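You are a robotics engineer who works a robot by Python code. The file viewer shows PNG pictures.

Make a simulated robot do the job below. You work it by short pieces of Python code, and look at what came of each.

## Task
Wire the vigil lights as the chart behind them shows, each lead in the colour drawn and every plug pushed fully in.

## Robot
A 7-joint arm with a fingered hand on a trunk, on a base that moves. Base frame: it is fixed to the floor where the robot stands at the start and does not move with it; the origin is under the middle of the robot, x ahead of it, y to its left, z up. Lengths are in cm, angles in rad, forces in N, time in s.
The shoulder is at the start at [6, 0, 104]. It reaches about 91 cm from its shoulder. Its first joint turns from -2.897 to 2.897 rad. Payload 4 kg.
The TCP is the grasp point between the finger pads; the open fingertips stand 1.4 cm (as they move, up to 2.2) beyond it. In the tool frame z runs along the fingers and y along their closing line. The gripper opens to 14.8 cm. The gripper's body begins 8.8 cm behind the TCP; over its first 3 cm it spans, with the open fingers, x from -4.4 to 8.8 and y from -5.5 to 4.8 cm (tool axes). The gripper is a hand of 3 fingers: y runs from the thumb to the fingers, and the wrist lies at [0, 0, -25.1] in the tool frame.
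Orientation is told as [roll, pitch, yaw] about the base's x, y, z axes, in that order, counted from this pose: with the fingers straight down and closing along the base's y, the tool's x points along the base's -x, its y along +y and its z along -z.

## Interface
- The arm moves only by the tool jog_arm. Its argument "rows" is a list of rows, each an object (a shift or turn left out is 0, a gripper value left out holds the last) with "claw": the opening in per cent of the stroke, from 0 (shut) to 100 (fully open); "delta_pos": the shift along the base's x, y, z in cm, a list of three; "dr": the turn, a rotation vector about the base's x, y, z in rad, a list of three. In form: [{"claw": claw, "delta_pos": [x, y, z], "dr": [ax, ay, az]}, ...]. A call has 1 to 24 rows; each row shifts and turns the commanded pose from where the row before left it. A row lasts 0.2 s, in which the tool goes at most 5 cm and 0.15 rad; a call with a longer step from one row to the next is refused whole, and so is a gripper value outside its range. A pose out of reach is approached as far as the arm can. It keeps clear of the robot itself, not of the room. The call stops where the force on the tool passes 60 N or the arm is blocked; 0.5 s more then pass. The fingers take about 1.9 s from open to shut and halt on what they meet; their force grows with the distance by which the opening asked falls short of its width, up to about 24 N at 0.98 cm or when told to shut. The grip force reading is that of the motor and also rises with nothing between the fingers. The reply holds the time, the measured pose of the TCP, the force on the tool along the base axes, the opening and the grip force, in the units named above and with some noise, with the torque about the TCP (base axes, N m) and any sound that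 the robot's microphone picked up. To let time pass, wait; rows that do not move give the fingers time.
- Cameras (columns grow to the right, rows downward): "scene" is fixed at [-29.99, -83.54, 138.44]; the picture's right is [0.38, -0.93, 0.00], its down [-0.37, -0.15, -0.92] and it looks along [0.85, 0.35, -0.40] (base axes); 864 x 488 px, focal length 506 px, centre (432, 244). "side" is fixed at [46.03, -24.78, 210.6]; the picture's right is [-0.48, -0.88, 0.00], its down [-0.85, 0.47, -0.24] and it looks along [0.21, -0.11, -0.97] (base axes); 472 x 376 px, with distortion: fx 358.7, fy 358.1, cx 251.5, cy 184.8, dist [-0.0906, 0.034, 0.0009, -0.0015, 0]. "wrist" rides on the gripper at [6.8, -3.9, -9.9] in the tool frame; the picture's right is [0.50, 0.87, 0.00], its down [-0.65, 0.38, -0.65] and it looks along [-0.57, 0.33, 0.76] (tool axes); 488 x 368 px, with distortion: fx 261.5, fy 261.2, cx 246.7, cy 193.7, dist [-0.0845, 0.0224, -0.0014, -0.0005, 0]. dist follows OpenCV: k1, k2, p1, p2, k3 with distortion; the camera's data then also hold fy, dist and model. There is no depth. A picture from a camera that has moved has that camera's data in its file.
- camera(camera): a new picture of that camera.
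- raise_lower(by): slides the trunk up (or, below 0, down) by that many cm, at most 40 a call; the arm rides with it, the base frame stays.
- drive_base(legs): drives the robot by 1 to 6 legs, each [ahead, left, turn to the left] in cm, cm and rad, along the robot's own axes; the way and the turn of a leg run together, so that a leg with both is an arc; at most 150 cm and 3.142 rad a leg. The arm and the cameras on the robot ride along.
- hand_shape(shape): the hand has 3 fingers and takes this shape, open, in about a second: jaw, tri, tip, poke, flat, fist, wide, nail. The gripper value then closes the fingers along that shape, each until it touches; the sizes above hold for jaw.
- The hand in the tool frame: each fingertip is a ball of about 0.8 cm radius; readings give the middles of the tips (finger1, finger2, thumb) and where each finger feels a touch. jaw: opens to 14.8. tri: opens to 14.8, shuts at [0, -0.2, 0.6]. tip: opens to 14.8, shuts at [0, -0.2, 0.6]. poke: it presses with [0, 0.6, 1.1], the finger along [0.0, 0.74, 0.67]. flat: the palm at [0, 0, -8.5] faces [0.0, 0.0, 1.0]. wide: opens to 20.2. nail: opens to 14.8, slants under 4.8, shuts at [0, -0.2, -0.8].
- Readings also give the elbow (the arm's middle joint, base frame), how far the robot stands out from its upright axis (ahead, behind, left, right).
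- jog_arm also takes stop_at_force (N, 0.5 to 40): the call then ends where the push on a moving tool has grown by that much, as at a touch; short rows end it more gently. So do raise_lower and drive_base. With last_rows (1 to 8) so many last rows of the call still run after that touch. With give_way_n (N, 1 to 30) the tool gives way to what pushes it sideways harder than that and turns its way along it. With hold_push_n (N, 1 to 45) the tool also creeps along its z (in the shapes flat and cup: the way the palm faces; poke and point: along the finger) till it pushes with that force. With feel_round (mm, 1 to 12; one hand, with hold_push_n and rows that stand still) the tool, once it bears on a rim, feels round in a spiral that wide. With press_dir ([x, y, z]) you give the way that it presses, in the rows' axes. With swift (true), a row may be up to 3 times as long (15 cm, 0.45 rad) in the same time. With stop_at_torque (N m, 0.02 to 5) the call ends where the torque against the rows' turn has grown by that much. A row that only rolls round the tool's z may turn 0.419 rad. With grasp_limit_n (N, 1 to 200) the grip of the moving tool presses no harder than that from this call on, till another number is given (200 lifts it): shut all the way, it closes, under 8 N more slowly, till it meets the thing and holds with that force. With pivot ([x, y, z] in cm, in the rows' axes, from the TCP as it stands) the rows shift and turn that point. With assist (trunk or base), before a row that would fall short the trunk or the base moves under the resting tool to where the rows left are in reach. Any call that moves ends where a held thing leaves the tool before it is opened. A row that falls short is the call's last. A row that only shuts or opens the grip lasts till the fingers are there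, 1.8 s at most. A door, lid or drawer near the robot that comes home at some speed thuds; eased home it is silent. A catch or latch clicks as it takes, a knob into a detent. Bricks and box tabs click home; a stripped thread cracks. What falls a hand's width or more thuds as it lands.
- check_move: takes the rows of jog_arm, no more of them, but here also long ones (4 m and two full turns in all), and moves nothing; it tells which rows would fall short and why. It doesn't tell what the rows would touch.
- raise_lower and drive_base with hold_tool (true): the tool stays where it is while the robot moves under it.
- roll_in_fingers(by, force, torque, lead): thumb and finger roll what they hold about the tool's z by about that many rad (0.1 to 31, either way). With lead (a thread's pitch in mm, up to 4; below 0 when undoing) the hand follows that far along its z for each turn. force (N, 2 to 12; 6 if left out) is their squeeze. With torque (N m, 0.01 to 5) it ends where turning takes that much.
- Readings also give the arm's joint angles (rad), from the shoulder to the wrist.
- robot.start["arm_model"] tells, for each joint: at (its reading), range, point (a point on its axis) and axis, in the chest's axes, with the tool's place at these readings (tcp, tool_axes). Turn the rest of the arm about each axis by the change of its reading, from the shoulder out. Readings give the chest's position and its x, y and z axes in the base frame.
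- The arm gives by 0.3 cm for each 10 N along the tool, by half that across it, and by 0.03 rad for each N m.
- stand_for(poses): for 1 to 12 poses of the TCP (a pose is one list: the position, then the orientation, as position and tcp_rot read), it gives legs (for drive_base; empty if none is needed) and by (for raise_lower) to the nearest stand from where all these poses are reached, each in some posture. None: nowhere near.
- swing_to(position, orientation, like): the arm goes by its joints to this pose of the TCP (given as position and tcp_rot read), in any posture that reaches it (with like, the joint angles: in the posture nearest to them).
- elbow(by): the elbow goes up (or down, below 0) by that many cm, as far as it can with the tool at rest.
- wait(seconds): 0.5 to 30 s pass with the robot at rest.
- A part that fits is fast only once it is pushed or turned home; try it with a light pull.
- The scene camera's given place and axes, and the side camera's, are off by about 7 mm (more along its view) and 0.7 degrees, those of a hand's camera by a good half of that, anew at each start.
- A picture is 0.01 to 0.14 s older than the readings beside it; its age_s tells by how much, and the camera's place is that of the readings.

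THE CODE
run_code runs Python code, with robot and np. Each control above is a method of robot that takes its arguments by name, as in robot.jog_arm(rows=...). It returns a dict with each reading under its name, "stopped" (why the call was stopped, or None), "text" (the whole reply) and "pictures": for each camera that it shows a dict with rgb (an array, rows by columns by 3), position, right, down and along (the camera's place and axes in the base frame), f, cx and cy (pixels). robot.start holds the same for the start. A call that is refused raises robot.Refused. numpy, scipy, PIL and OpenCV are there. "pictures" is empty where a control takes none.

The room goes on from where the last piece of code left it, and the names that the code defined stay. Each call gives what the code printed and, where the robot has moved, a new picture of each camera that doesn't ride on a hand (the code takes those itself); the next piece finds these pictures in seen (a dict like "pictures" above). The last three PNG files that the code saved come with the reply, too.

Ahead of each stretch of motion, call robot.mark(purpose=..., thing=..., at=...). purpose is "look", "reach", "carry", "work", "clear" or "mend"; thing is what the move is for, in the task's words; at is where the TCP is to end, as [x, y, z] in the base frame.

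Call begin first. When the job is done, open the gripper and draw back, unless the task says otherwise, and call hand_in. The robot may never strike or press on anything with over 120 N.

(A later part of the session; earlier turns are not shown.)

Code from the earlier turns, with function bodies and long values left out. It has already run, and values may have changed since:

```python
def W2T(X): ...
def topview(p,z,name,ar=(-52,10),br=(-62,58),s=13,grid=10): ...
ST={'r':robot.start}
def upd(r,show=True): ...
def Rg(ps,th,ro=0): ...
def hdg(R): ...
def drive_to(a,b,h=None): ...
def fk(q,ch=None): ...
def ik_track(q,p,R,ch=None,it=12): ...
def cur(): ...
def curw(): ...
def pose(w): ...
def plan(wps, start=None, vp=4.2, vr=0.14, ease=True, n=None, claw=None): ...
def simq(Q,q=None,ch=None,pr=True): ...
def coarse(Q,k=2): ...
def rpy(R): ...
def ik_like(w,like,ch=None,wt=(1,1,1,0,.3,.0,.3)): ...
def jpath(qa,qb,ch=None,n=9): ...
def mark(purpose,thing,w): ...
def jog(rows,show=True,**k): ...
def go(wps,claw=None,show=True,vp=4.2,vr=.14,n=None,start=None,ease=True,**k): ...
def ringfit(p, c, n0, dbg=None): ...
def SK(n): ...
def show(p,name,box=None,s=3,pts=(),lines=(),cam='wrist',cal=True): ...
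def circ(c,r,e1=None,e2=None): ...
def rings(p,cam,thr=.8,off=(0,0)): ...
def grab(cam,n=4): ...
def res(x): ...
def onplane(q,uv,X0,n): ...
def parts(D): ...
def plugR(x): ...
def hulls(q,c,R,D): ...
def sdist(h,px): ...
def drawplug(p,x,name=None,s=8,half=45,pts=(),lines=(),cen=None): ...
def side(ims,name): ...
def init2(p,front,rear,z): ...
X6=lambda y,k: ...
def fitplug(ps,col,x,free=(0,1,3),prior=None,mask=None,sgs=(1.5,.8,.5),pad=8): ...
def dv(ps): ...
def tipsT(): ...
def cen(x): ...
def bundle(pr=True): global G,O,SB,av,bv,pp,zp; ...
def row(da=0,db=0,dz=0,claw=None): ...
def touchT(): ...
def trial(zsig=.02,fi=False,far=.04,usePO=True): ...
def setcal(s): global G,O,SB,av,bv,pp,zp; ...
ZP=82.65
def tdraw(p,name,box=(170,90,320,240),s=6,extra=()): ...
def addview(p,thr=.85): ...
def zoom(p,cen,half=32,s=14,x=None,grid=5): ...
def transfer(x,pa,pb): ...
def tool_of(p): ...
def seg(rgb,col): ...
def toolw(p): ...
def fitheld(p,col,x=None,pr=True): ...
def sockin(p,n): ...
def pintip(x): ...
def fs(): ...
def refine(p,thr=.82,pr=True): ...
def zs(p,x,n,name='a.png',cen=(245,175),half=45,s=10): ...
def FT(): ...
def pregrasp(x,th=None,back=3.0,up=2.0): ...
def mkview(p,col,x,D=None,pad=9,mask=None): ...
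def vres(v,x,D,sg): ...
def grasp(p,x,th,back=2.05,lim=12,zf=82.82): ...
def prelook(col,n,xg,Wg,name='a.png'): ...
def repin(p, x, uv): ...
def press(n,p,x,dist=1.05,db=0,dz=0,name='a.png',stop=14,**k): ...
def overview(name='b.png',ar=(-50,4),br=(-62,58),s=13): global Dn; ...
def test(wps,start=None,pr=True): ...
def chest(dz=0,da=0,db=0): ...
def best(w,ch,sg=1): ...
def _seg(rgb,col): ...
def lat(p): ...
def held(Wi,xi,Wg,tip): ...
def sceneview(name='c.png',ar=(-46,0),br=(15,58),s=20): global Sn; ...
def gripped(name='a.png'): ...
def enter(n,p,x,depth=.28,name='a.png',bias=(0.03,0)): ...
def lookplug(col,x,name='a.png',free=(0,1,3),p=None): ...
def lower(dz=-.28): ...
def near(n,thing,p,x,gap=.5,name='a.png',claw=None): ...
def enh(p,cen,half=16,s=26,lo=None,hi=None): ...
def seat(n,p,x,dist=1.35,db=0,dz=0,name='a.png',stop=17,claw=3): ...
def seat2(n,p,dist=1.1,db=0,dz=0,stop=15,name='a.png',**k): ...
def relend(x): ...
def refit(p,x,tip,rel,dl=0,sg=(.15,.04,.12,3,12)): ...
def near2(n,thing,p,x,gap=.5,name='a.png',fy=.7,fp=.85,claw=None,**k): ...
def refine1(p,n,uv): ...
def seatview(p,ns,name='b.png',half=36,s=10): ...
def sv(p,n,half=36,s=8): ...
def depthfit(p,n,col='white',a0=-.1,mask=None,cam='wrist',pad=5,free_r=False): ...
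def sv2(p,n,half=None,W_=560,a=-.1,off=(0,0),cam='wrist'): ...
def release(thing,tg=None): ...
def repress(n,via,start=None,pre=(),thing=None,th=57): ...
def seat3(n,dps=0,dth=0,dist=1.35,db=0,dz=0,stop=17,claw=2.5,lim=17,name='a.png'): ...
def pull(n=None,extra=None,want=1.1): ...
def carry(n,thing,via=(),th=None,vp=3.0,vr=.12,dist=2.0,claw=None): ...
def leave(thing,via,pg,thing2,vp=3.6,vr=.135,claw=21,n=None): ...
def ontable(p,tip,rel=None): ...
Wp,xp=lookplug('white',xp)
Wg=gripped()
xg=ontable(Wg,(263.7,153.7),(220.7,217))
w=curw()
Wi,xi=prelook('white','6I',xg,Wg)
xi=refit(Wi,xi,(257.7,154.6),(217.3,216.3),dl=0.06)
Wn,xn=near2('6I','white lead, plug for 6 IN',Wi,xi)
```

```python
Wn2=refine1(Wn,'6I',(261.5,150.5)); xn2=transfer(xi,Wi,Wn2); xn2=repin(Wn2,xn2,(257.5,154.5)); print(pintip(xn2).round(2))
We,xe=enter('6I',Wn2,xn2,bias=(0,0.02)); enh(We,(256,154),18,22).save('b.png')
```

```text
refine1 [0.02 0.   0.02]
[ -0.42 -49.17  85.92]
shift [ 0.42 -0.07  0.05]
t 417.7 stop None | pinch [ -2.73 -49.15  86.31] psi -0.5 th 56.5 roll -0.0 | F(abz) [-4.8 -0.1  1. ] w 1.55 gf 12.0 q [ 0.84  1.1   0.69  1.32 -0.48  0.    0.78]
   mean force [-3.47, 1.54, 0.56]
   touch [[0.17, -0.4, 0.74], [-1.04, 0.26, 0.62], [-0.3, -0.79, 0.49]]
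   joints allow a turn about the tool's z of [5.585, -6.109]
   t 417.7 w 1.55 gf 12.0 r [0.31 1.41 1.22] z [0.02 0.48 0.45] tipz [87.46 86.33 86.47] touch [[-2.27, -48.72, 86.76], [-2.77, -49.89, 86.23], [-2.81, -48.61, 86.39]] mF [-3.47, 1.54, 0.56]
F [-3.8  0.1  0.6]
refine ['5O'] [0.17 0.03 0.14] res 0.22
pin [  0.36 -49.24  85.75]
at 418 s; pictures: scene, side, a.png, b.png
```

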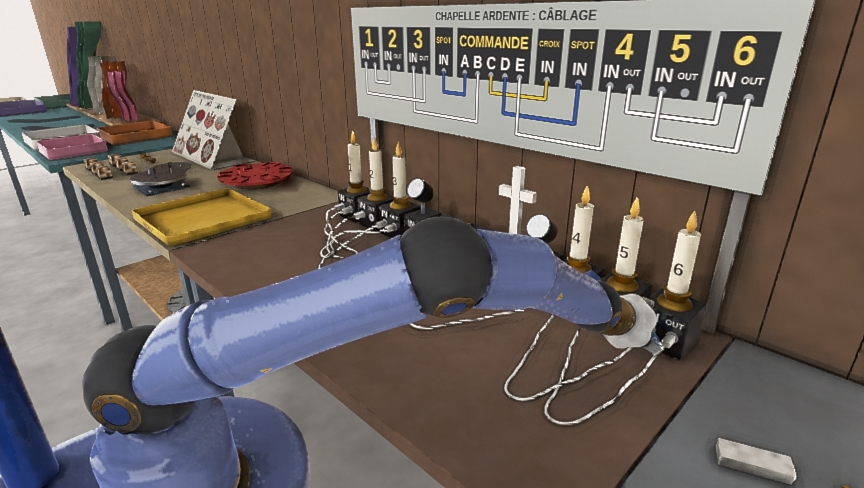

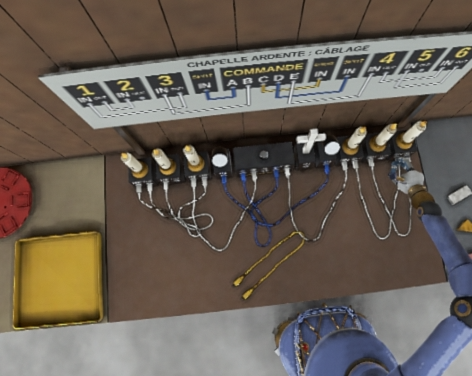

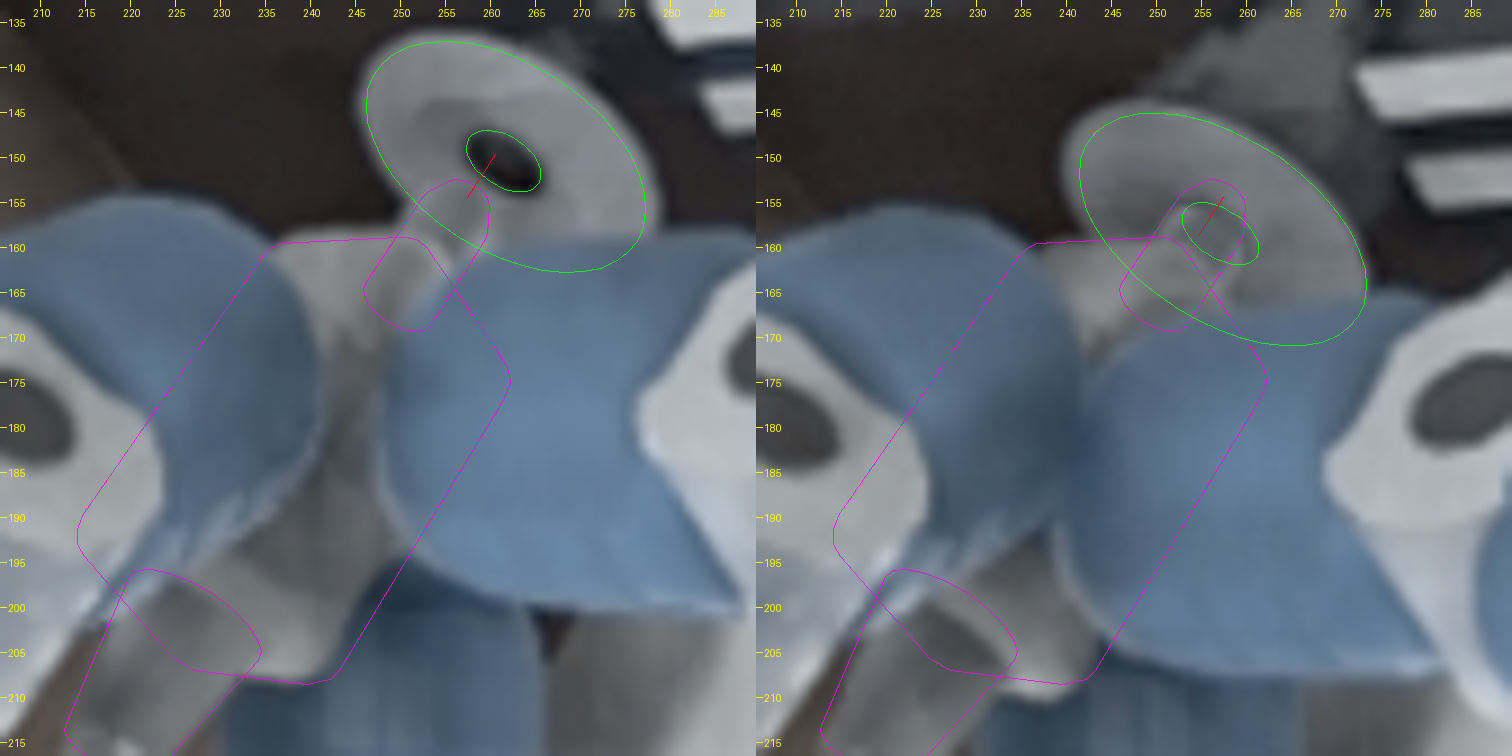

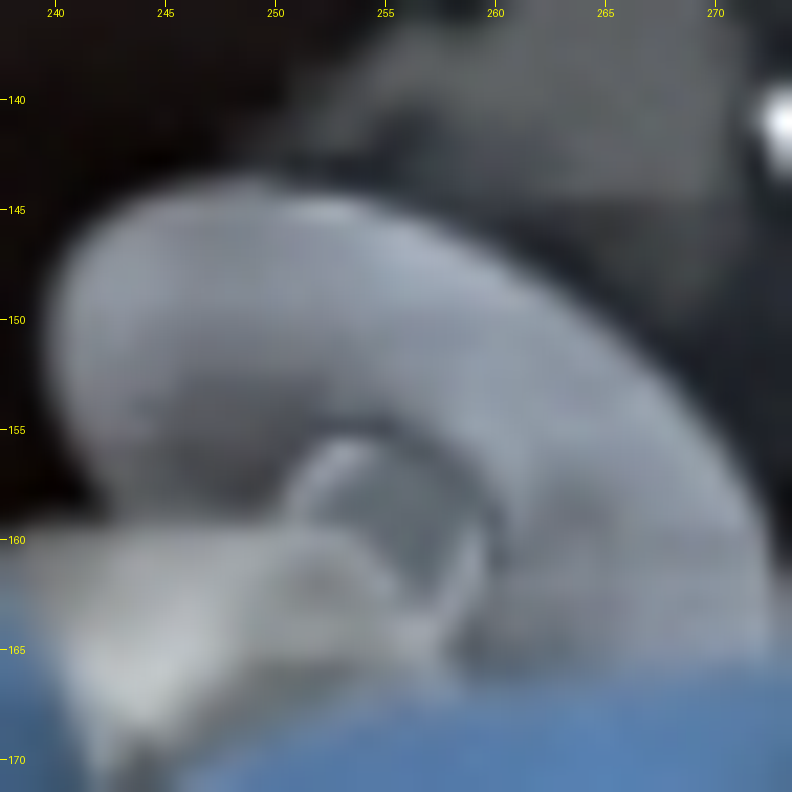

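```python
Ws=seat3('6I',dist=1.35,dz=.02,db=.02)
```

```text
t 420.9 stop None | pinch [ -1.62 -49.18  86.46] psi -0.6 th 56.5 roll -0.1 | F(abz) [-12.2   0.9   3.8] w 1.55 gf 17.2 q [ 0.81  1.12  0.69  1.26 -0.48  0.03  0.78]
   mean force [-11.37, 5.72, 3.4]
   touch [[-0.14, -0.62, 0.62], [-1.09, 0.29, 0.83], [-0.21, -0.82, 0.47]]
   joints allow a turn about the tool's z of [3.84, -4.538]
   heard snap
   t 420.9 w 1.55 gf 17.2 r [0.01 1.41 1.22] z [-0.24  0.48  0.45] tipz [87.5  86.49 86.62] touch [[-1.47, -48.71, 86.66], [-1.51, -49.98, 86.24], [-1.68, -48.57, 86.61]] mF [-11.37, 5.72, 3.4]
F [-12.7   0.9   3.4] heard snap
refine ['5O'] [ 0.08 -0.05  0.07] res 0.12
pull [0.1 0.2 2.9] [ 3.4 -0.2  2.1] None [ -1.9  -49.12  86.38  -0.49  56.76  -0.08]
at 423 s; pictures: scene, side, a.png
```

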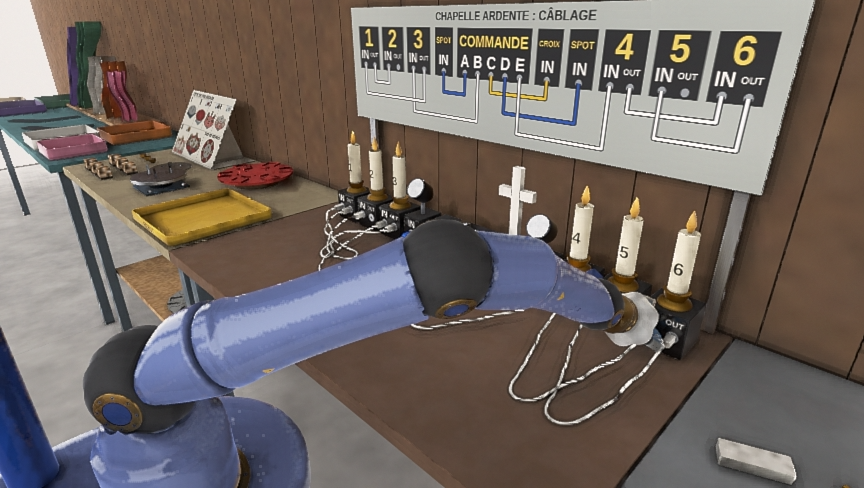

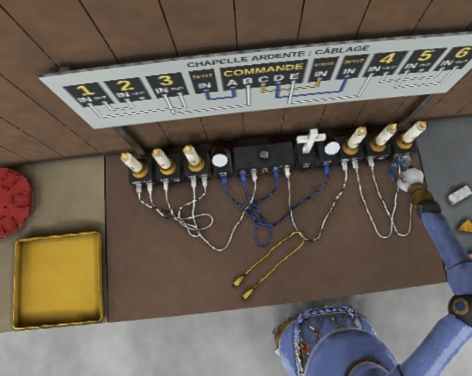

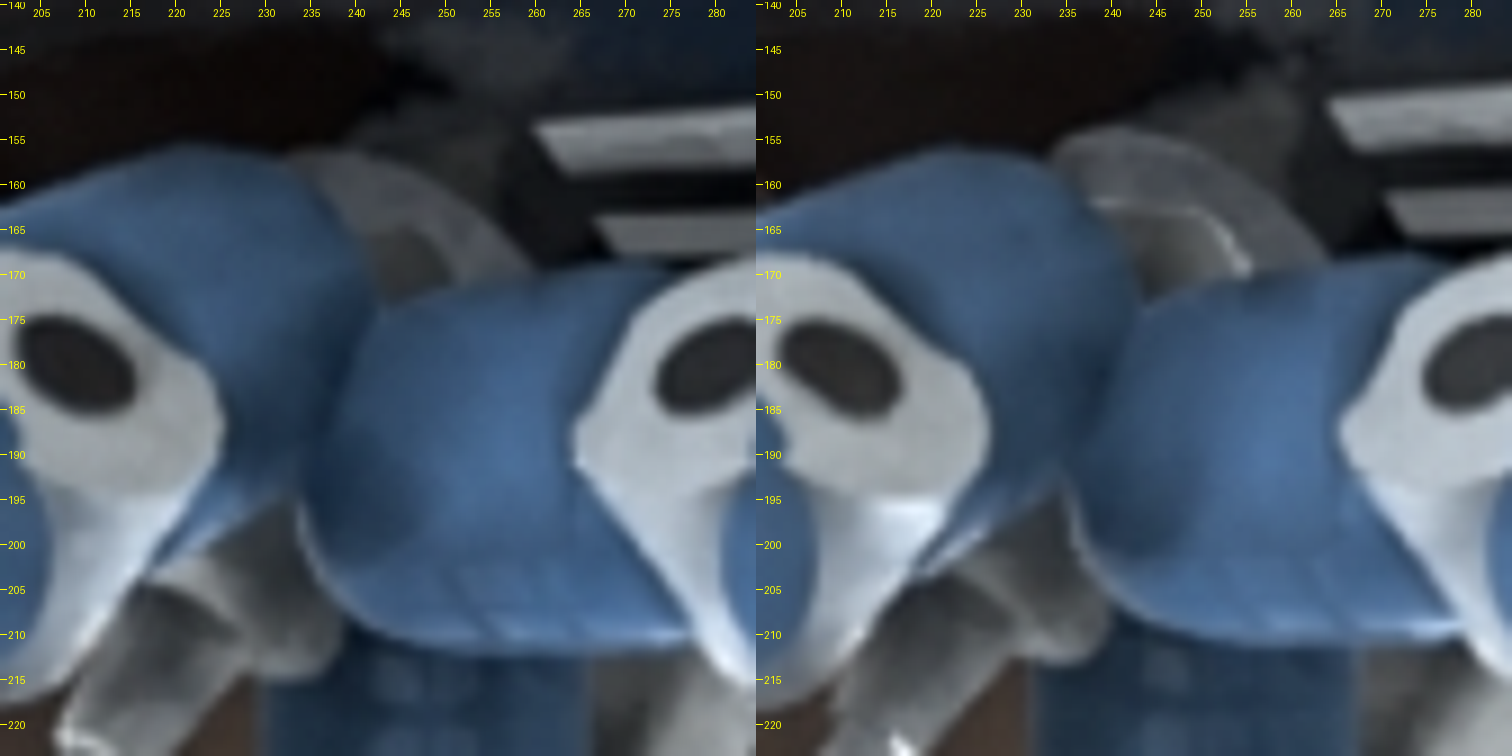

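```python
overview('b.png',ar=(-48,-15),br=(-18,22),s=26)
sceneview('c.png',ar=(-48,-15),br=(-18,22),s=26)
```

```text
at 423 s; pictures: b.png, c.png
```

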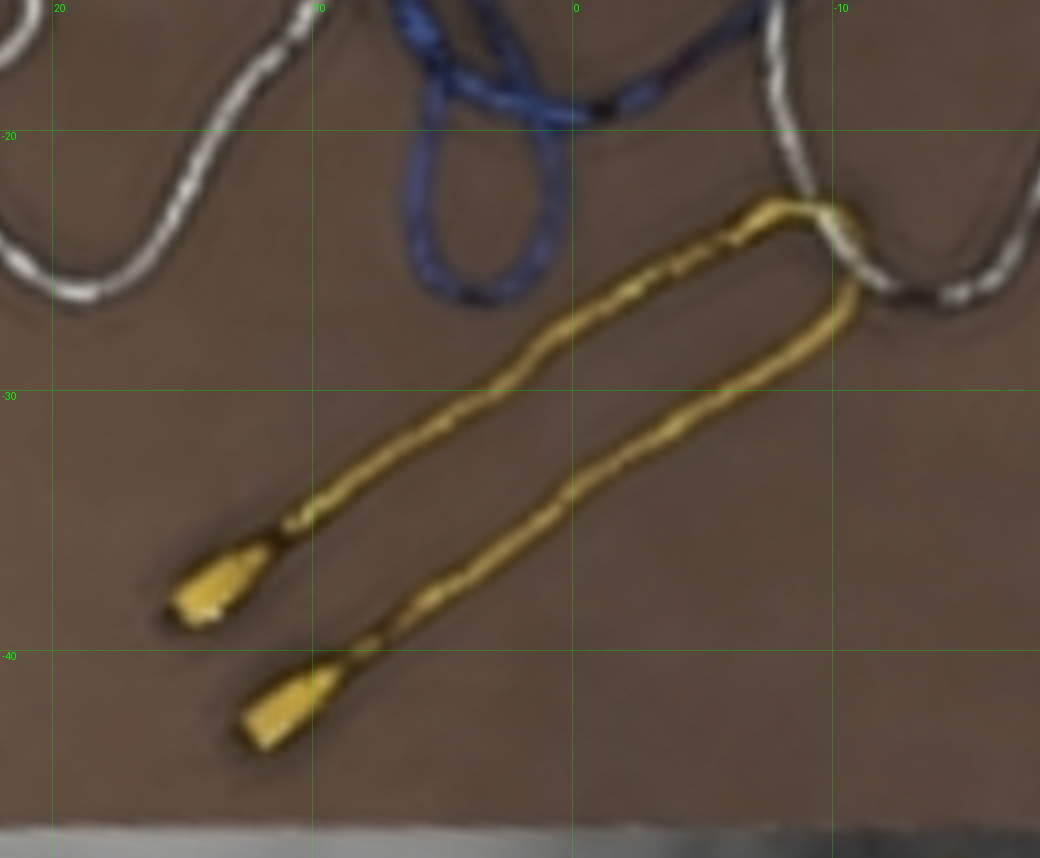

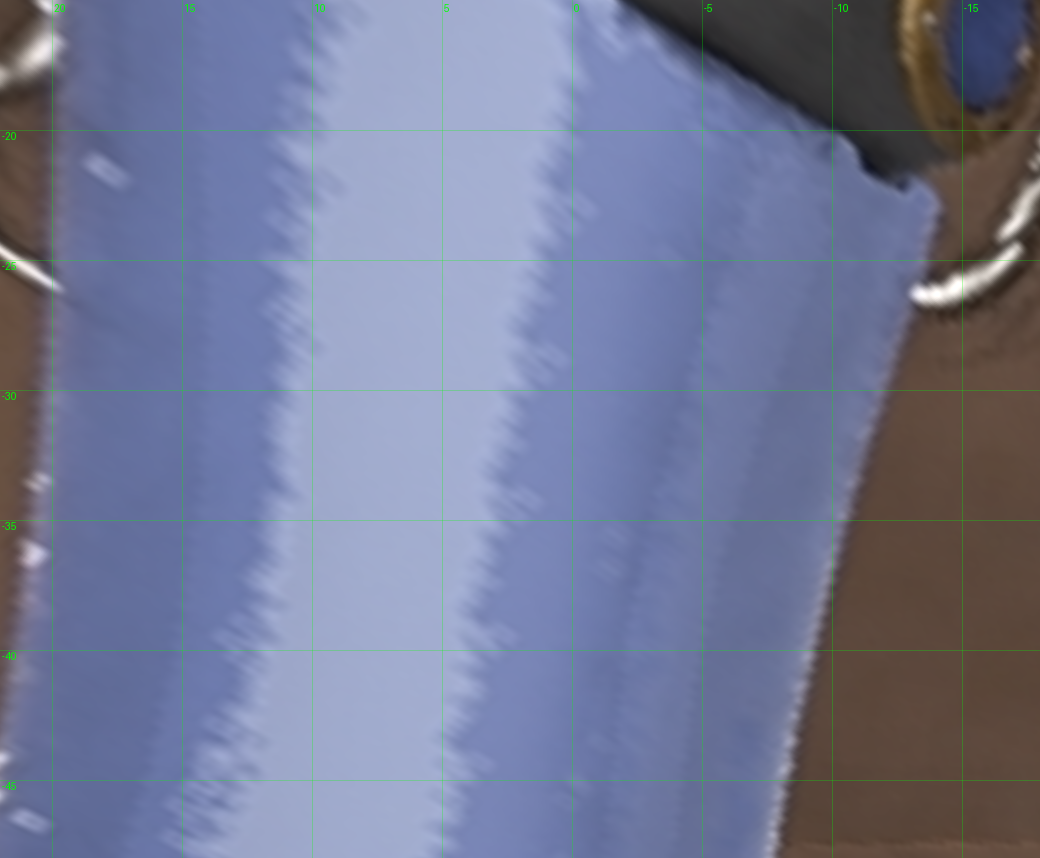

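```python
ps=128; xp=np.array([-38.6,14.9,ZP,ps,0,0]); pg=pregrasp(xp,54,back=2.5); print(np.round(pg,2))
ST['psi']=curw()[3]
via=[(-11.5,-46.5,90.5,5,55),(-24,-25,91.5,52,54),(-30.5,1,89.5,107,54)]
Q=test(via+[pg])
gp=xp[:2]-2.05*dv(ps)
Q=test(via+[pg,(*gp,82.8,ps,54),(gp[0]+.8,gp[1]-.3,86,120,54),(-27,4,89,65,55),(-13,-12.5,89,12,56.5),(-5.2,-15.15,86.4,0,57.5),(-2,-15,86.2,0,54)])
```

```text
[-35.83  11.35  84.9  128.    54.  ]
0 [ -1.9 -49.1  86.4  -0.5  56.8  -0.1] [ 0.82  1.11  0.7   1.28 -0.48  0.02  0.77] 0.000 elb [-52. -46. 116.]
3 [-11.  -46.7  90.4   4.5  55.1  -0. ] [ 1.09  0.91  0.86  1.69 -0.51 -0.01  0.75] 0.000 elb [-59. -48. 123.]
6 [-18.8 -37.5  91.3  24.8  54.3   0. ] [ 1.39  1.02  1.23  1.94 -0.68  0.17  0.55] 0.000 elb [-66. -53. 120.]
9 [-23.4 -26.7  91.5  48.4  54.    0. ] [ 1.39  1.22  1.43  2.   -0.72  0.45  0.33] 0.000 elb [-66. -55. 115.]
12 [-26.5 -15.7  91.2  72.   54.    0. ] [ 1.19  1.36  1.51  1.94 -0.7   0.69  0.15] 0.000 elb [-59. -54. 110.]
15 [-28.9  -4.5  90.2  95.6  54.    0. ] [ 0.86  1.46  1.54  1.75 -0.67  0.92 -0.04] 0.000 elb [-50. -47. 107.]
18 [-33.    6.5  87.6 118.3  54.    0. ] [ 0.49  1.55  1.53  1.51 -0.66  1.13 -0.22] 0.000 elb [-43. -37. 104.]
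20 [-35.8  11.4  84.9 128.   54.    0. ] [ 0.31  1.6   1.51  1.4  -0.67  1.2  -0.32] 0.000 elb [-42. -31. 103.]
20 rows; every row is in reach

0 [ -1.9 -49.1  86.4  -0.5  56.8  -0.1] [ 0.82  1.11  0.7   1.28 -0.48  0.02  0.77] 0.000 elb [-52. -46. 116.]
3 [-11.2 -46.7  90.5   4.6  55.   -0. ] [ 1.1   0.9   0.86  1.69 -0.52 -0.01  0.74] 0.000 elb [-60. -48. 123.]
6 [-19.  -37.1  91.3  25.5  54.3   0. ] [ 1.4   1.03  1.24  1.95 -0.69  0.18  0.54] 0.000 elb [-66. -53. 120.]
9 [-23.6 -26.1  91.5  49.5  54.    0. ] [ 1.39  1.23  1.44  2.   -0.72  0.46  0.32] 0.000 elb [-65. -55. 114.]
12 [-26.7 -14.9  91.2  73.6  54.    0. ] [ 1.17  1.37  1.51  1.93 -0.7   0.71  0.14] 0.000 elb [-59. -53. 110.]
15 [-29.1  -3.5  90.1  97.6  54.    0. ] [ 0.83  1.47  1.54  1.73 -0.67  0.94 -0.05] 0.000 elb [-49. -47. 107.]
18 [-33.2   7.   87.5 121.6  54.    0. ] [ 0.45  1.55  1.54  1.46 -0.65  1.18 -0.27] 0.000 elb [-43. -36. 104.]
21 [-36.7  13.   85.8 121.   54.    0. ] [ 0.35  1.56  1.5   1.53 -0.69  1.02 -0.17] 0.000 elb [-42. -33. 104.]
24 [-33.2  10.4  88.1  97.   54.3   0. ] [ 0.55  1.4   1.43  1.82 -0.77  0.61  0.19] 0.000 elb [-45. -39. 109.]
27 [-28.6   5.7  88.9  73.   54.8   0. ] [ 0.64  1.09  1.23  2.02 -0.81  0.14  0.59] 0.000 elb [-48. -40. 118.]
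30 [-23.6  -0.4  89.   49.   55.3   0. ] [ 0.47  0.71  0.84  2.13 -0.55 -0.29  0.8 ] 0.000 elb [-52. -33. 128.]
33 [-17.6  -8.6  89.   25.   56.    0. ] [ 0.24  0.6   0.51  2.12 -0.11 -0.44  0.78] 0.000 elb [-53. -28. 130.]
36 [ -8.1 -14.7  87.2   2.2  57.3   0. ] [-0.07  0.73  0.16  1.82  0.44 -0.45  0.64] 0.000 elb [-50. -22. 126.]
38 [ -2.  -15.   86.2   0.   54.    0. ] [-0.2   0.87 -0.03  1.5   0.68 -0.21  0.51] 0.000 elb [-47. -19. 123.]
38 rows; every row is in reach
at 423 s; pictures: scene, side
```

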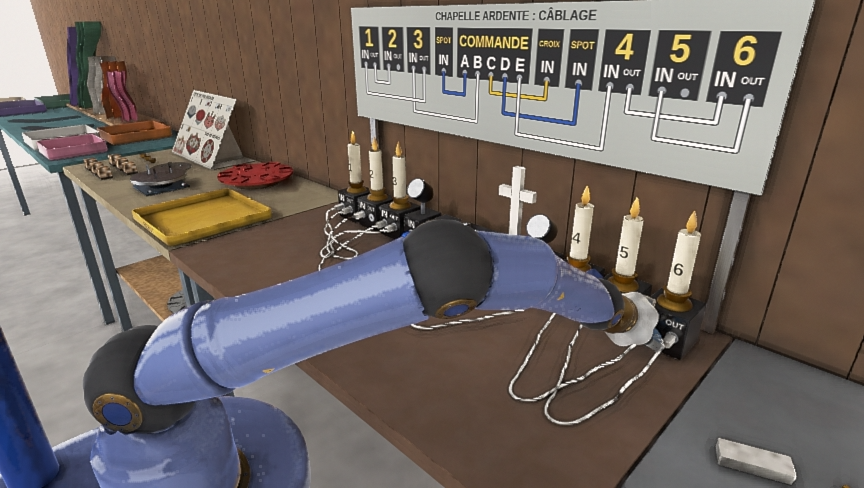

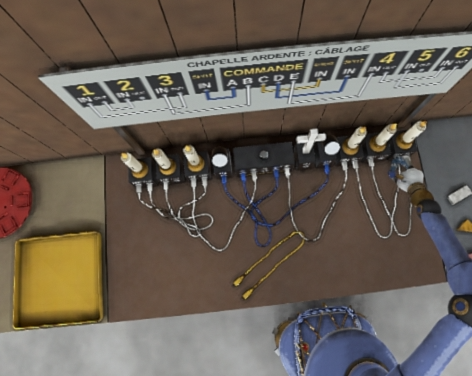

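```python
ST['psi']=curw()[3]
leave('white lead, plug in 6 IN',via,pg,'yellow lead, plug for CROIX IN',n='6I')
Wp,xp=lookplug('yellow',xp)
```

```text
t 429.7 stop None | pinch [-35.91  11.16  84.3 ] psi 128.1 th 54.2 roll -0.1 | F(abz) [ 0.2 -0.7 -1.2] w 3.04 gf 0.0 q [ 0.32  1.59  1.5   1.4  -0.66  1.19 -0.34]
   joints allow a turn about the tool's z of [4.189, -2.793]
plug [-38.53  14.57  82.65 129.46   0.     0.  ] rms 0.12 tool(cam) [-35.89  11.16  84.23 128.22  54.26  -0.13] read [-35.91  11.16  84.3  128.14  54.22  -0.08]
model pin px [263.8 130.7] relief end px [227.5 182.2]
at 430 s; pictures: scene, side, c.png, a.png
```

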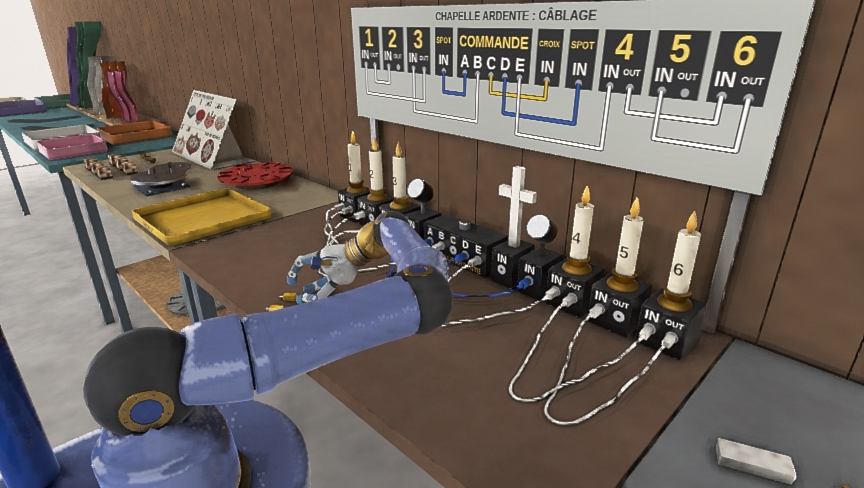

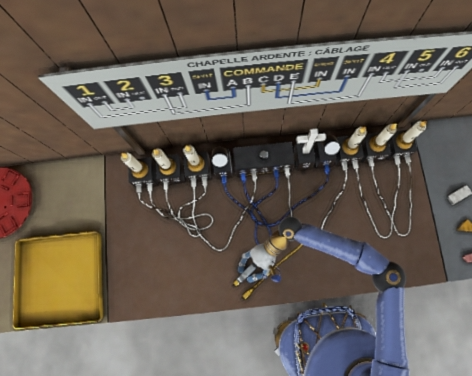

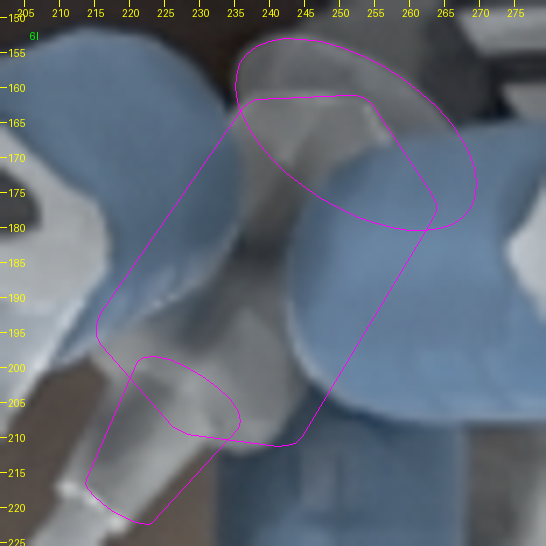

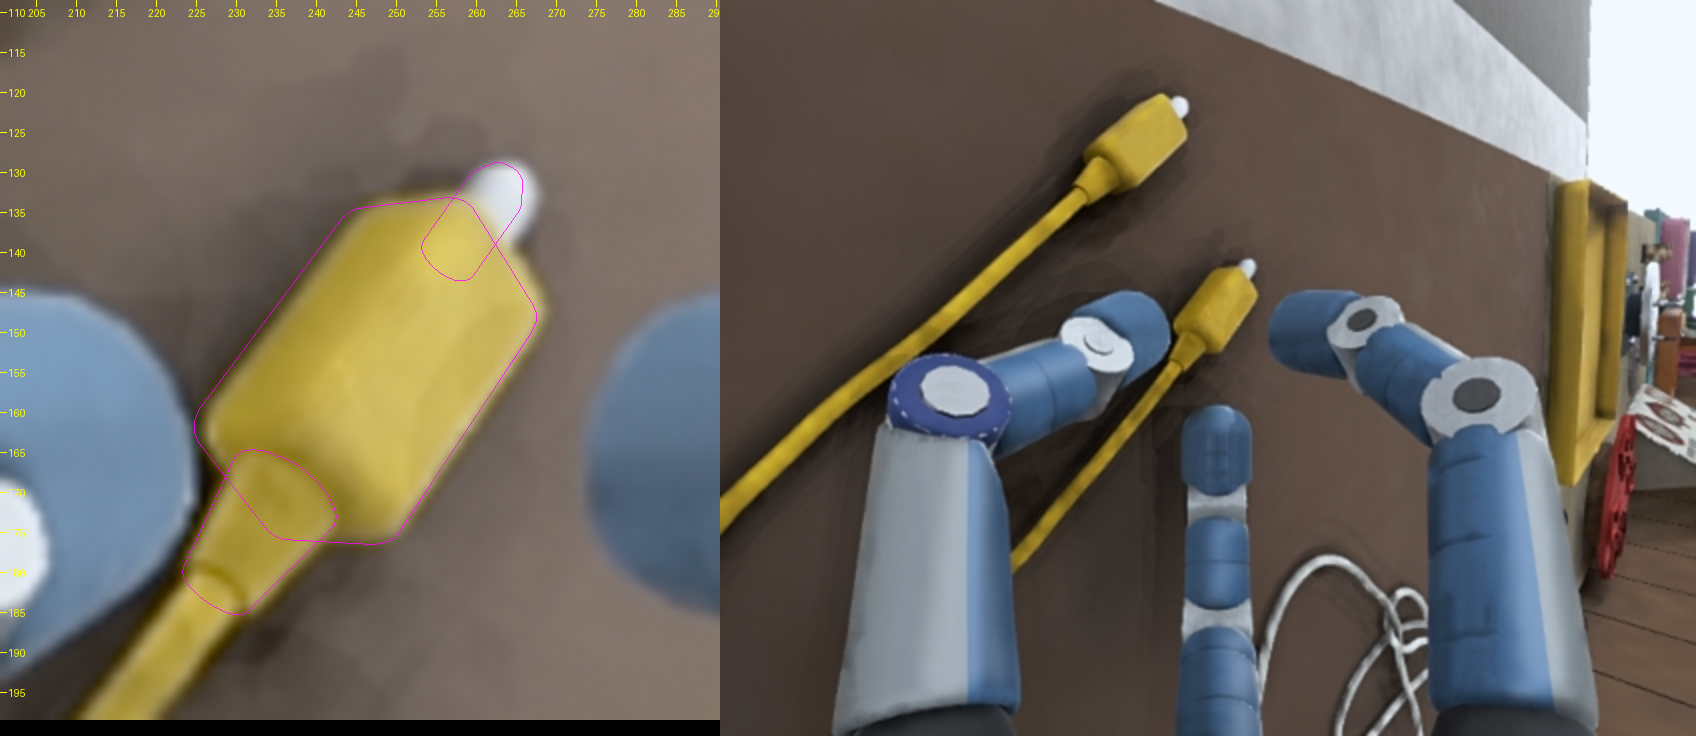

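```python
xp=ontable(Wp,(264.7,130.4),(227.5,182.3)); print(np.round(xp,2))
Wy=Wp
grasp(Wp,xp,54,back=2.05,zf=82.8); Wg=gripped(); enh(Wg,(238,185),45,9).save('b.png')
```

```text
pin from pinch: along 5.43 left -0.08 down 1.61 yaw 0.7
[-38.56  14.7   82.62 128.92   0.     0.  ]
t 432.3 stop None | pinch [-37.32  13.28  83.23] psi 128.7 th 53.7 roll -0.1 | F(abz) [-0.2  0.  -0.4] w 1.3 gf 7.9 q [ 0.28  1.6   1.48  1.42 -0.66  1.14 -0.32]
   mean force [0.04, -0.19, 0.29]
   touch [[-0.17, 0.39, 0.96], [-0.73, 0.42, 0.42], [-0.24, -0.96, 0.5]]
   joints allow a turn about the tool's z of [4.189, -2.967]
   t 432.3 w 1.3 gf 7.9 r [0.46 1.29 1.48] z [0.1  0.42 0.66] tipz [84.44 83.64 83.14] touch [[-37.44, 14.1, 83.6], [-36.76, 13.74, 83.54], [-37.82, 12.76, 83.28]] mF [0.04, -0.19, 0.29]
[ 0.1 -0.2  0.3]
model pin px [259.9 151.9] relief end px [217.2 211.5]
at 432 s; pictures: scene, side, a.png, b.png
```

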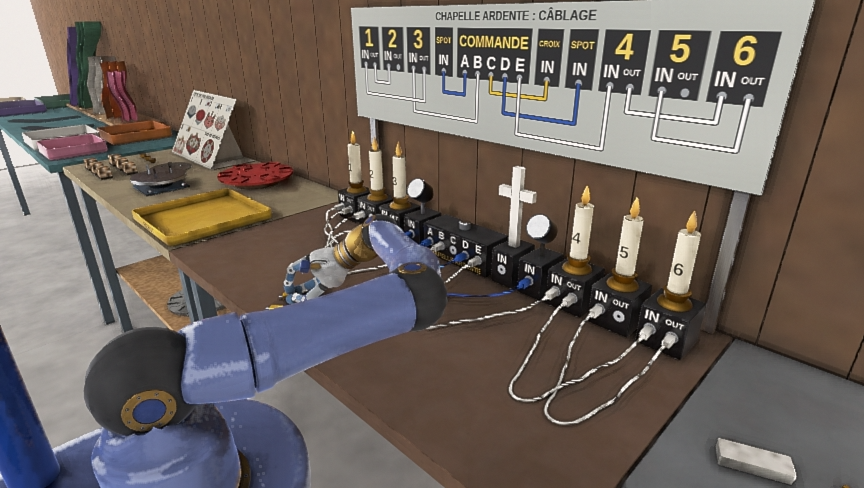

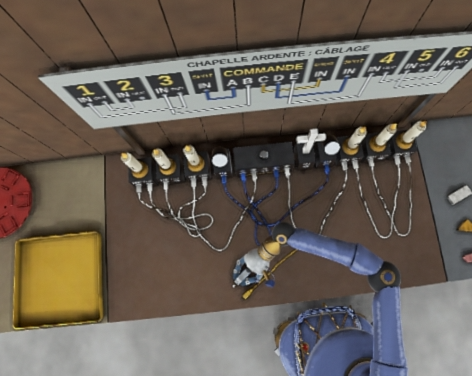

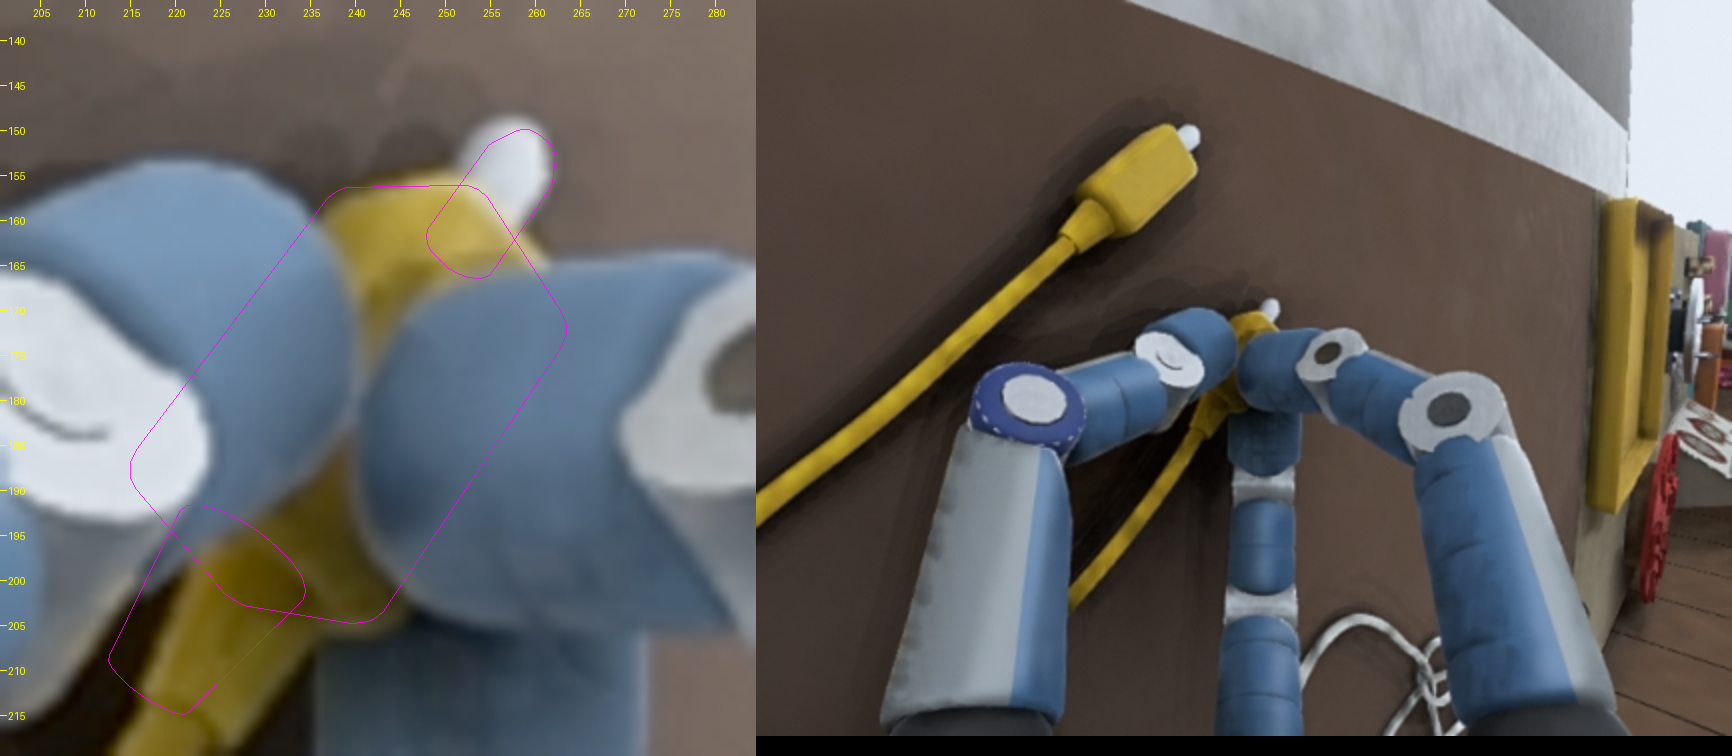

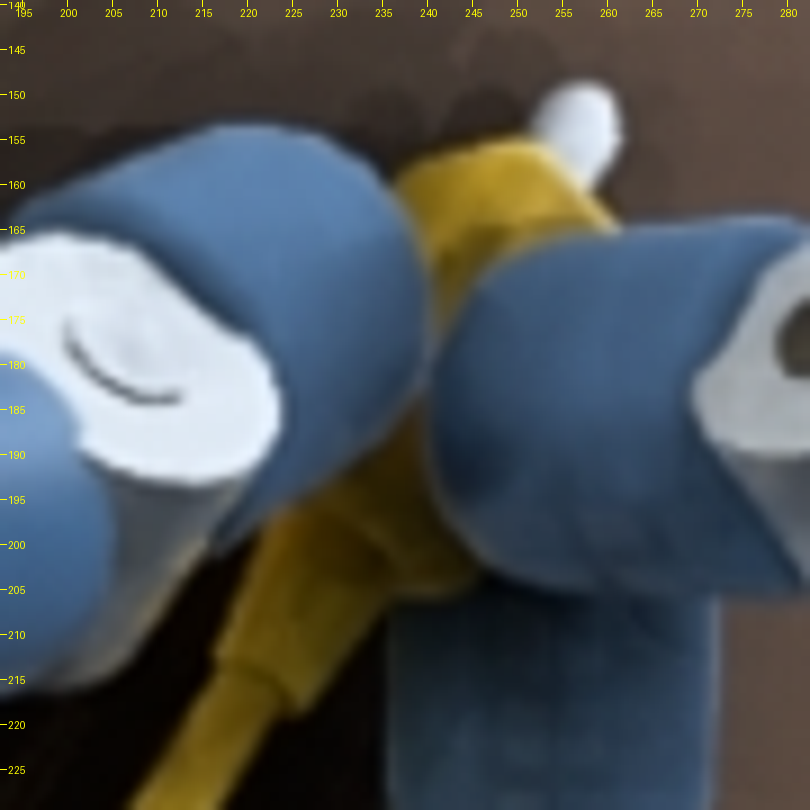

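```python
mark('mend','yellow lead, plug for CROIX IN',(-37.32,13.28,82.8,128.7,54))
r=jog([row(claw=14),row(dz=-.15),row(dz=-.15),row(dz=-.08,claw=6),row(dz=-.06),row(),row(),row()],grasp_limit_n=12); fs(); print(FT())
Wg=gripped(); enh(Wg,(238,185),45,9).save('b.png')
```

```text
t 435.2 stop None | pinch [-37.37  13.25  82.79] psi 128.6 th 53.7 roll -0.2 | F(abz) [ 0.3 -0.4  2.3] w 1.42 gf 12.2 q [ 0.28  1.6   1.47  1.42 -0.67  1.13 -0.33]
   mean force [-0.25, -0.25, 1.87]
   touch [[0.24, 0.41, 1.01], [-0.93, 0.37, 0.54], [-0.28, -0.88, 0.56]]
   joints allow a turn about the tool's z of [4.189, -2.793]
   t 435.2 w 1.42 gf 12.2 r [0.57 1.47 1.3 ] z [0.24 0.5  0.48] tipz [84.01 82.94 82.83] touch [[-37.8, 14.16, 83.43], [-36.75, 13.73, 82.87], [-37.84, 12.84, 82.81]] mF [-0.25, -0.25, 1.87]
[-0.1 -0.3  1.9]
model pin px [265.  151.8] relief end px [222.1 212.6]
at 435 s; pictures: scene, side, a.png, b.png
```

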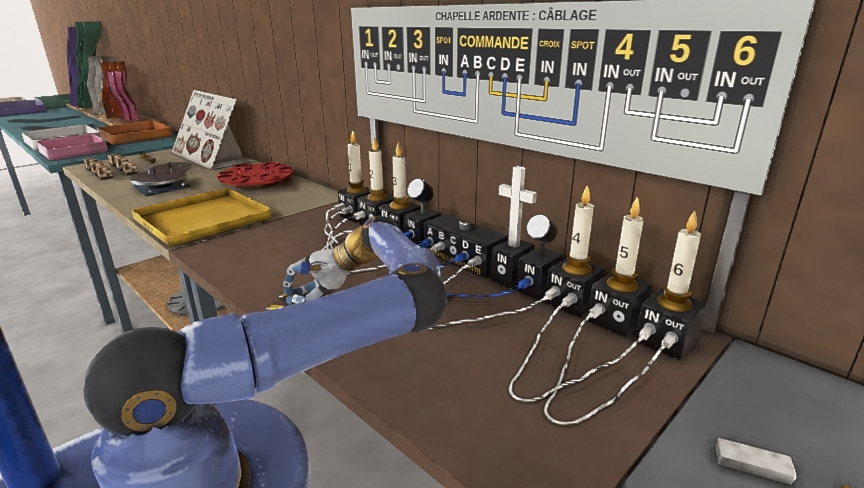

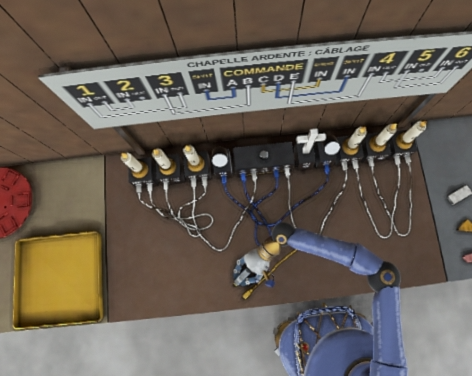

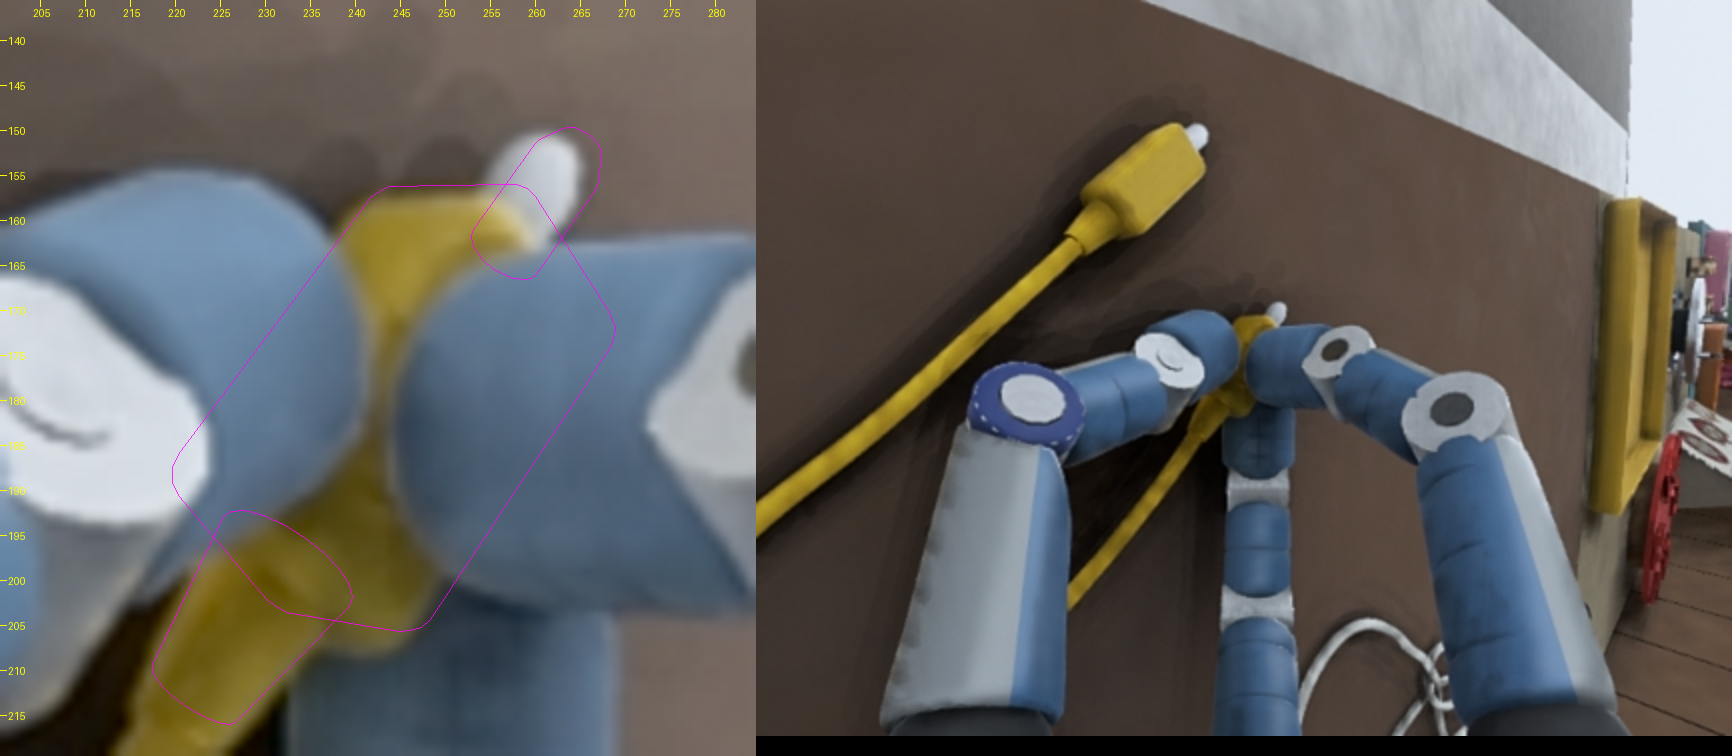

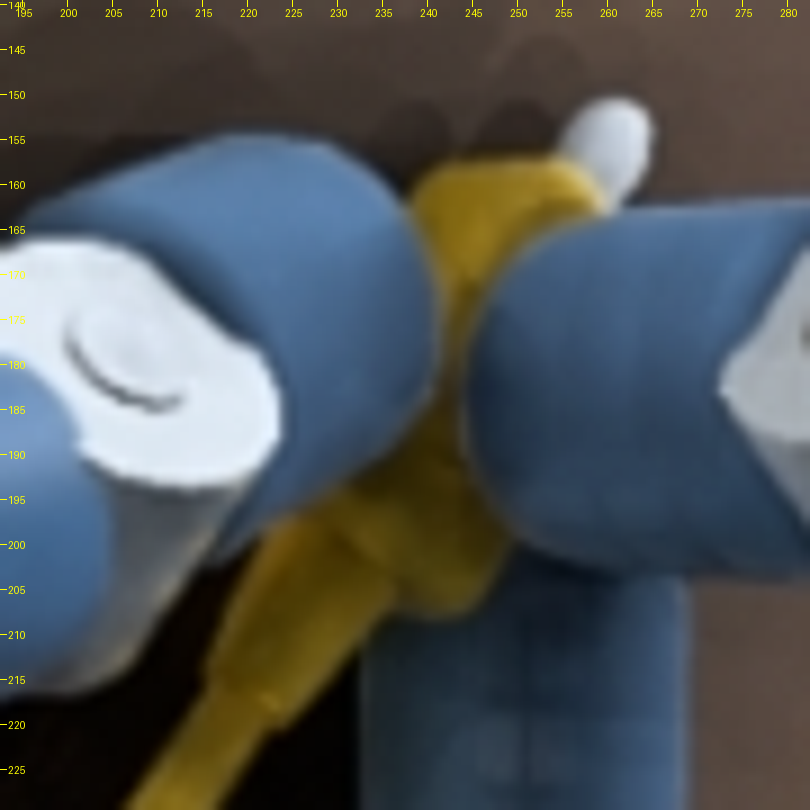

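```python
xg=ontable(Wg,(262.2,152.3),(219.6,217)); w=curw(); ST['psi']=w[3]
carry('X','yellow lead, plug for CROIX IN',via=[(w[0]+.8,w[1]-.3,86,120,54),(-27,4,89,65,55),(-13,-12.8,89,12,56.5)],th=57.5,vp=2.7,vr=.11)
Wi,xi=prelook('yellow','X',xg,Wg); enh(Wi,(240,180),48,9).save('b.png')
```

```text
down by pose 0.14, by touch 0.11
pin from pinch: along 2.93 left 0.15 down 0.12 yaw 2.1
t 441.8 stop None | pinch [ -5.22 -14.94  86.44] psi 0.2 th 57.7 roll 0.1 | F(abz) [-0.7  0.3  0.7] w 1.46 gf 5.2 q [-0.08  0.81  0.16  1.7   0.53 -0.43  0.55]
   mean force [0.27, -0.04, -0.19]
   touch [None, [-0.79, 0.37, 0.49], [-0.38, -0.84, 0.43]]
   joints allow a turn about the tool's z of [4.189, -6.283]
   t 441.8 w 1.46 gf 5.2 r [0.7  1.4  1.42] z [0.21 0.49 0.55] tipz [87.82 86.55 86.41] touch [None, [-5.21, -15.66, 86.66], [-5.4, -14.4, 86.48]] mF [0.27, -0.04, -0.19]
refine ['X'] [0.05 0.04 0.02] res 0.09
as gripped [ -3.25 -14.86  86.51   2.35   3.84  -0.03] pin [ -2.25 -14.81  86.57] socket -15.0 85.95 pin px [262.2 152.3]
at 442 s; pictures: scene, side, a.png, b.png
```

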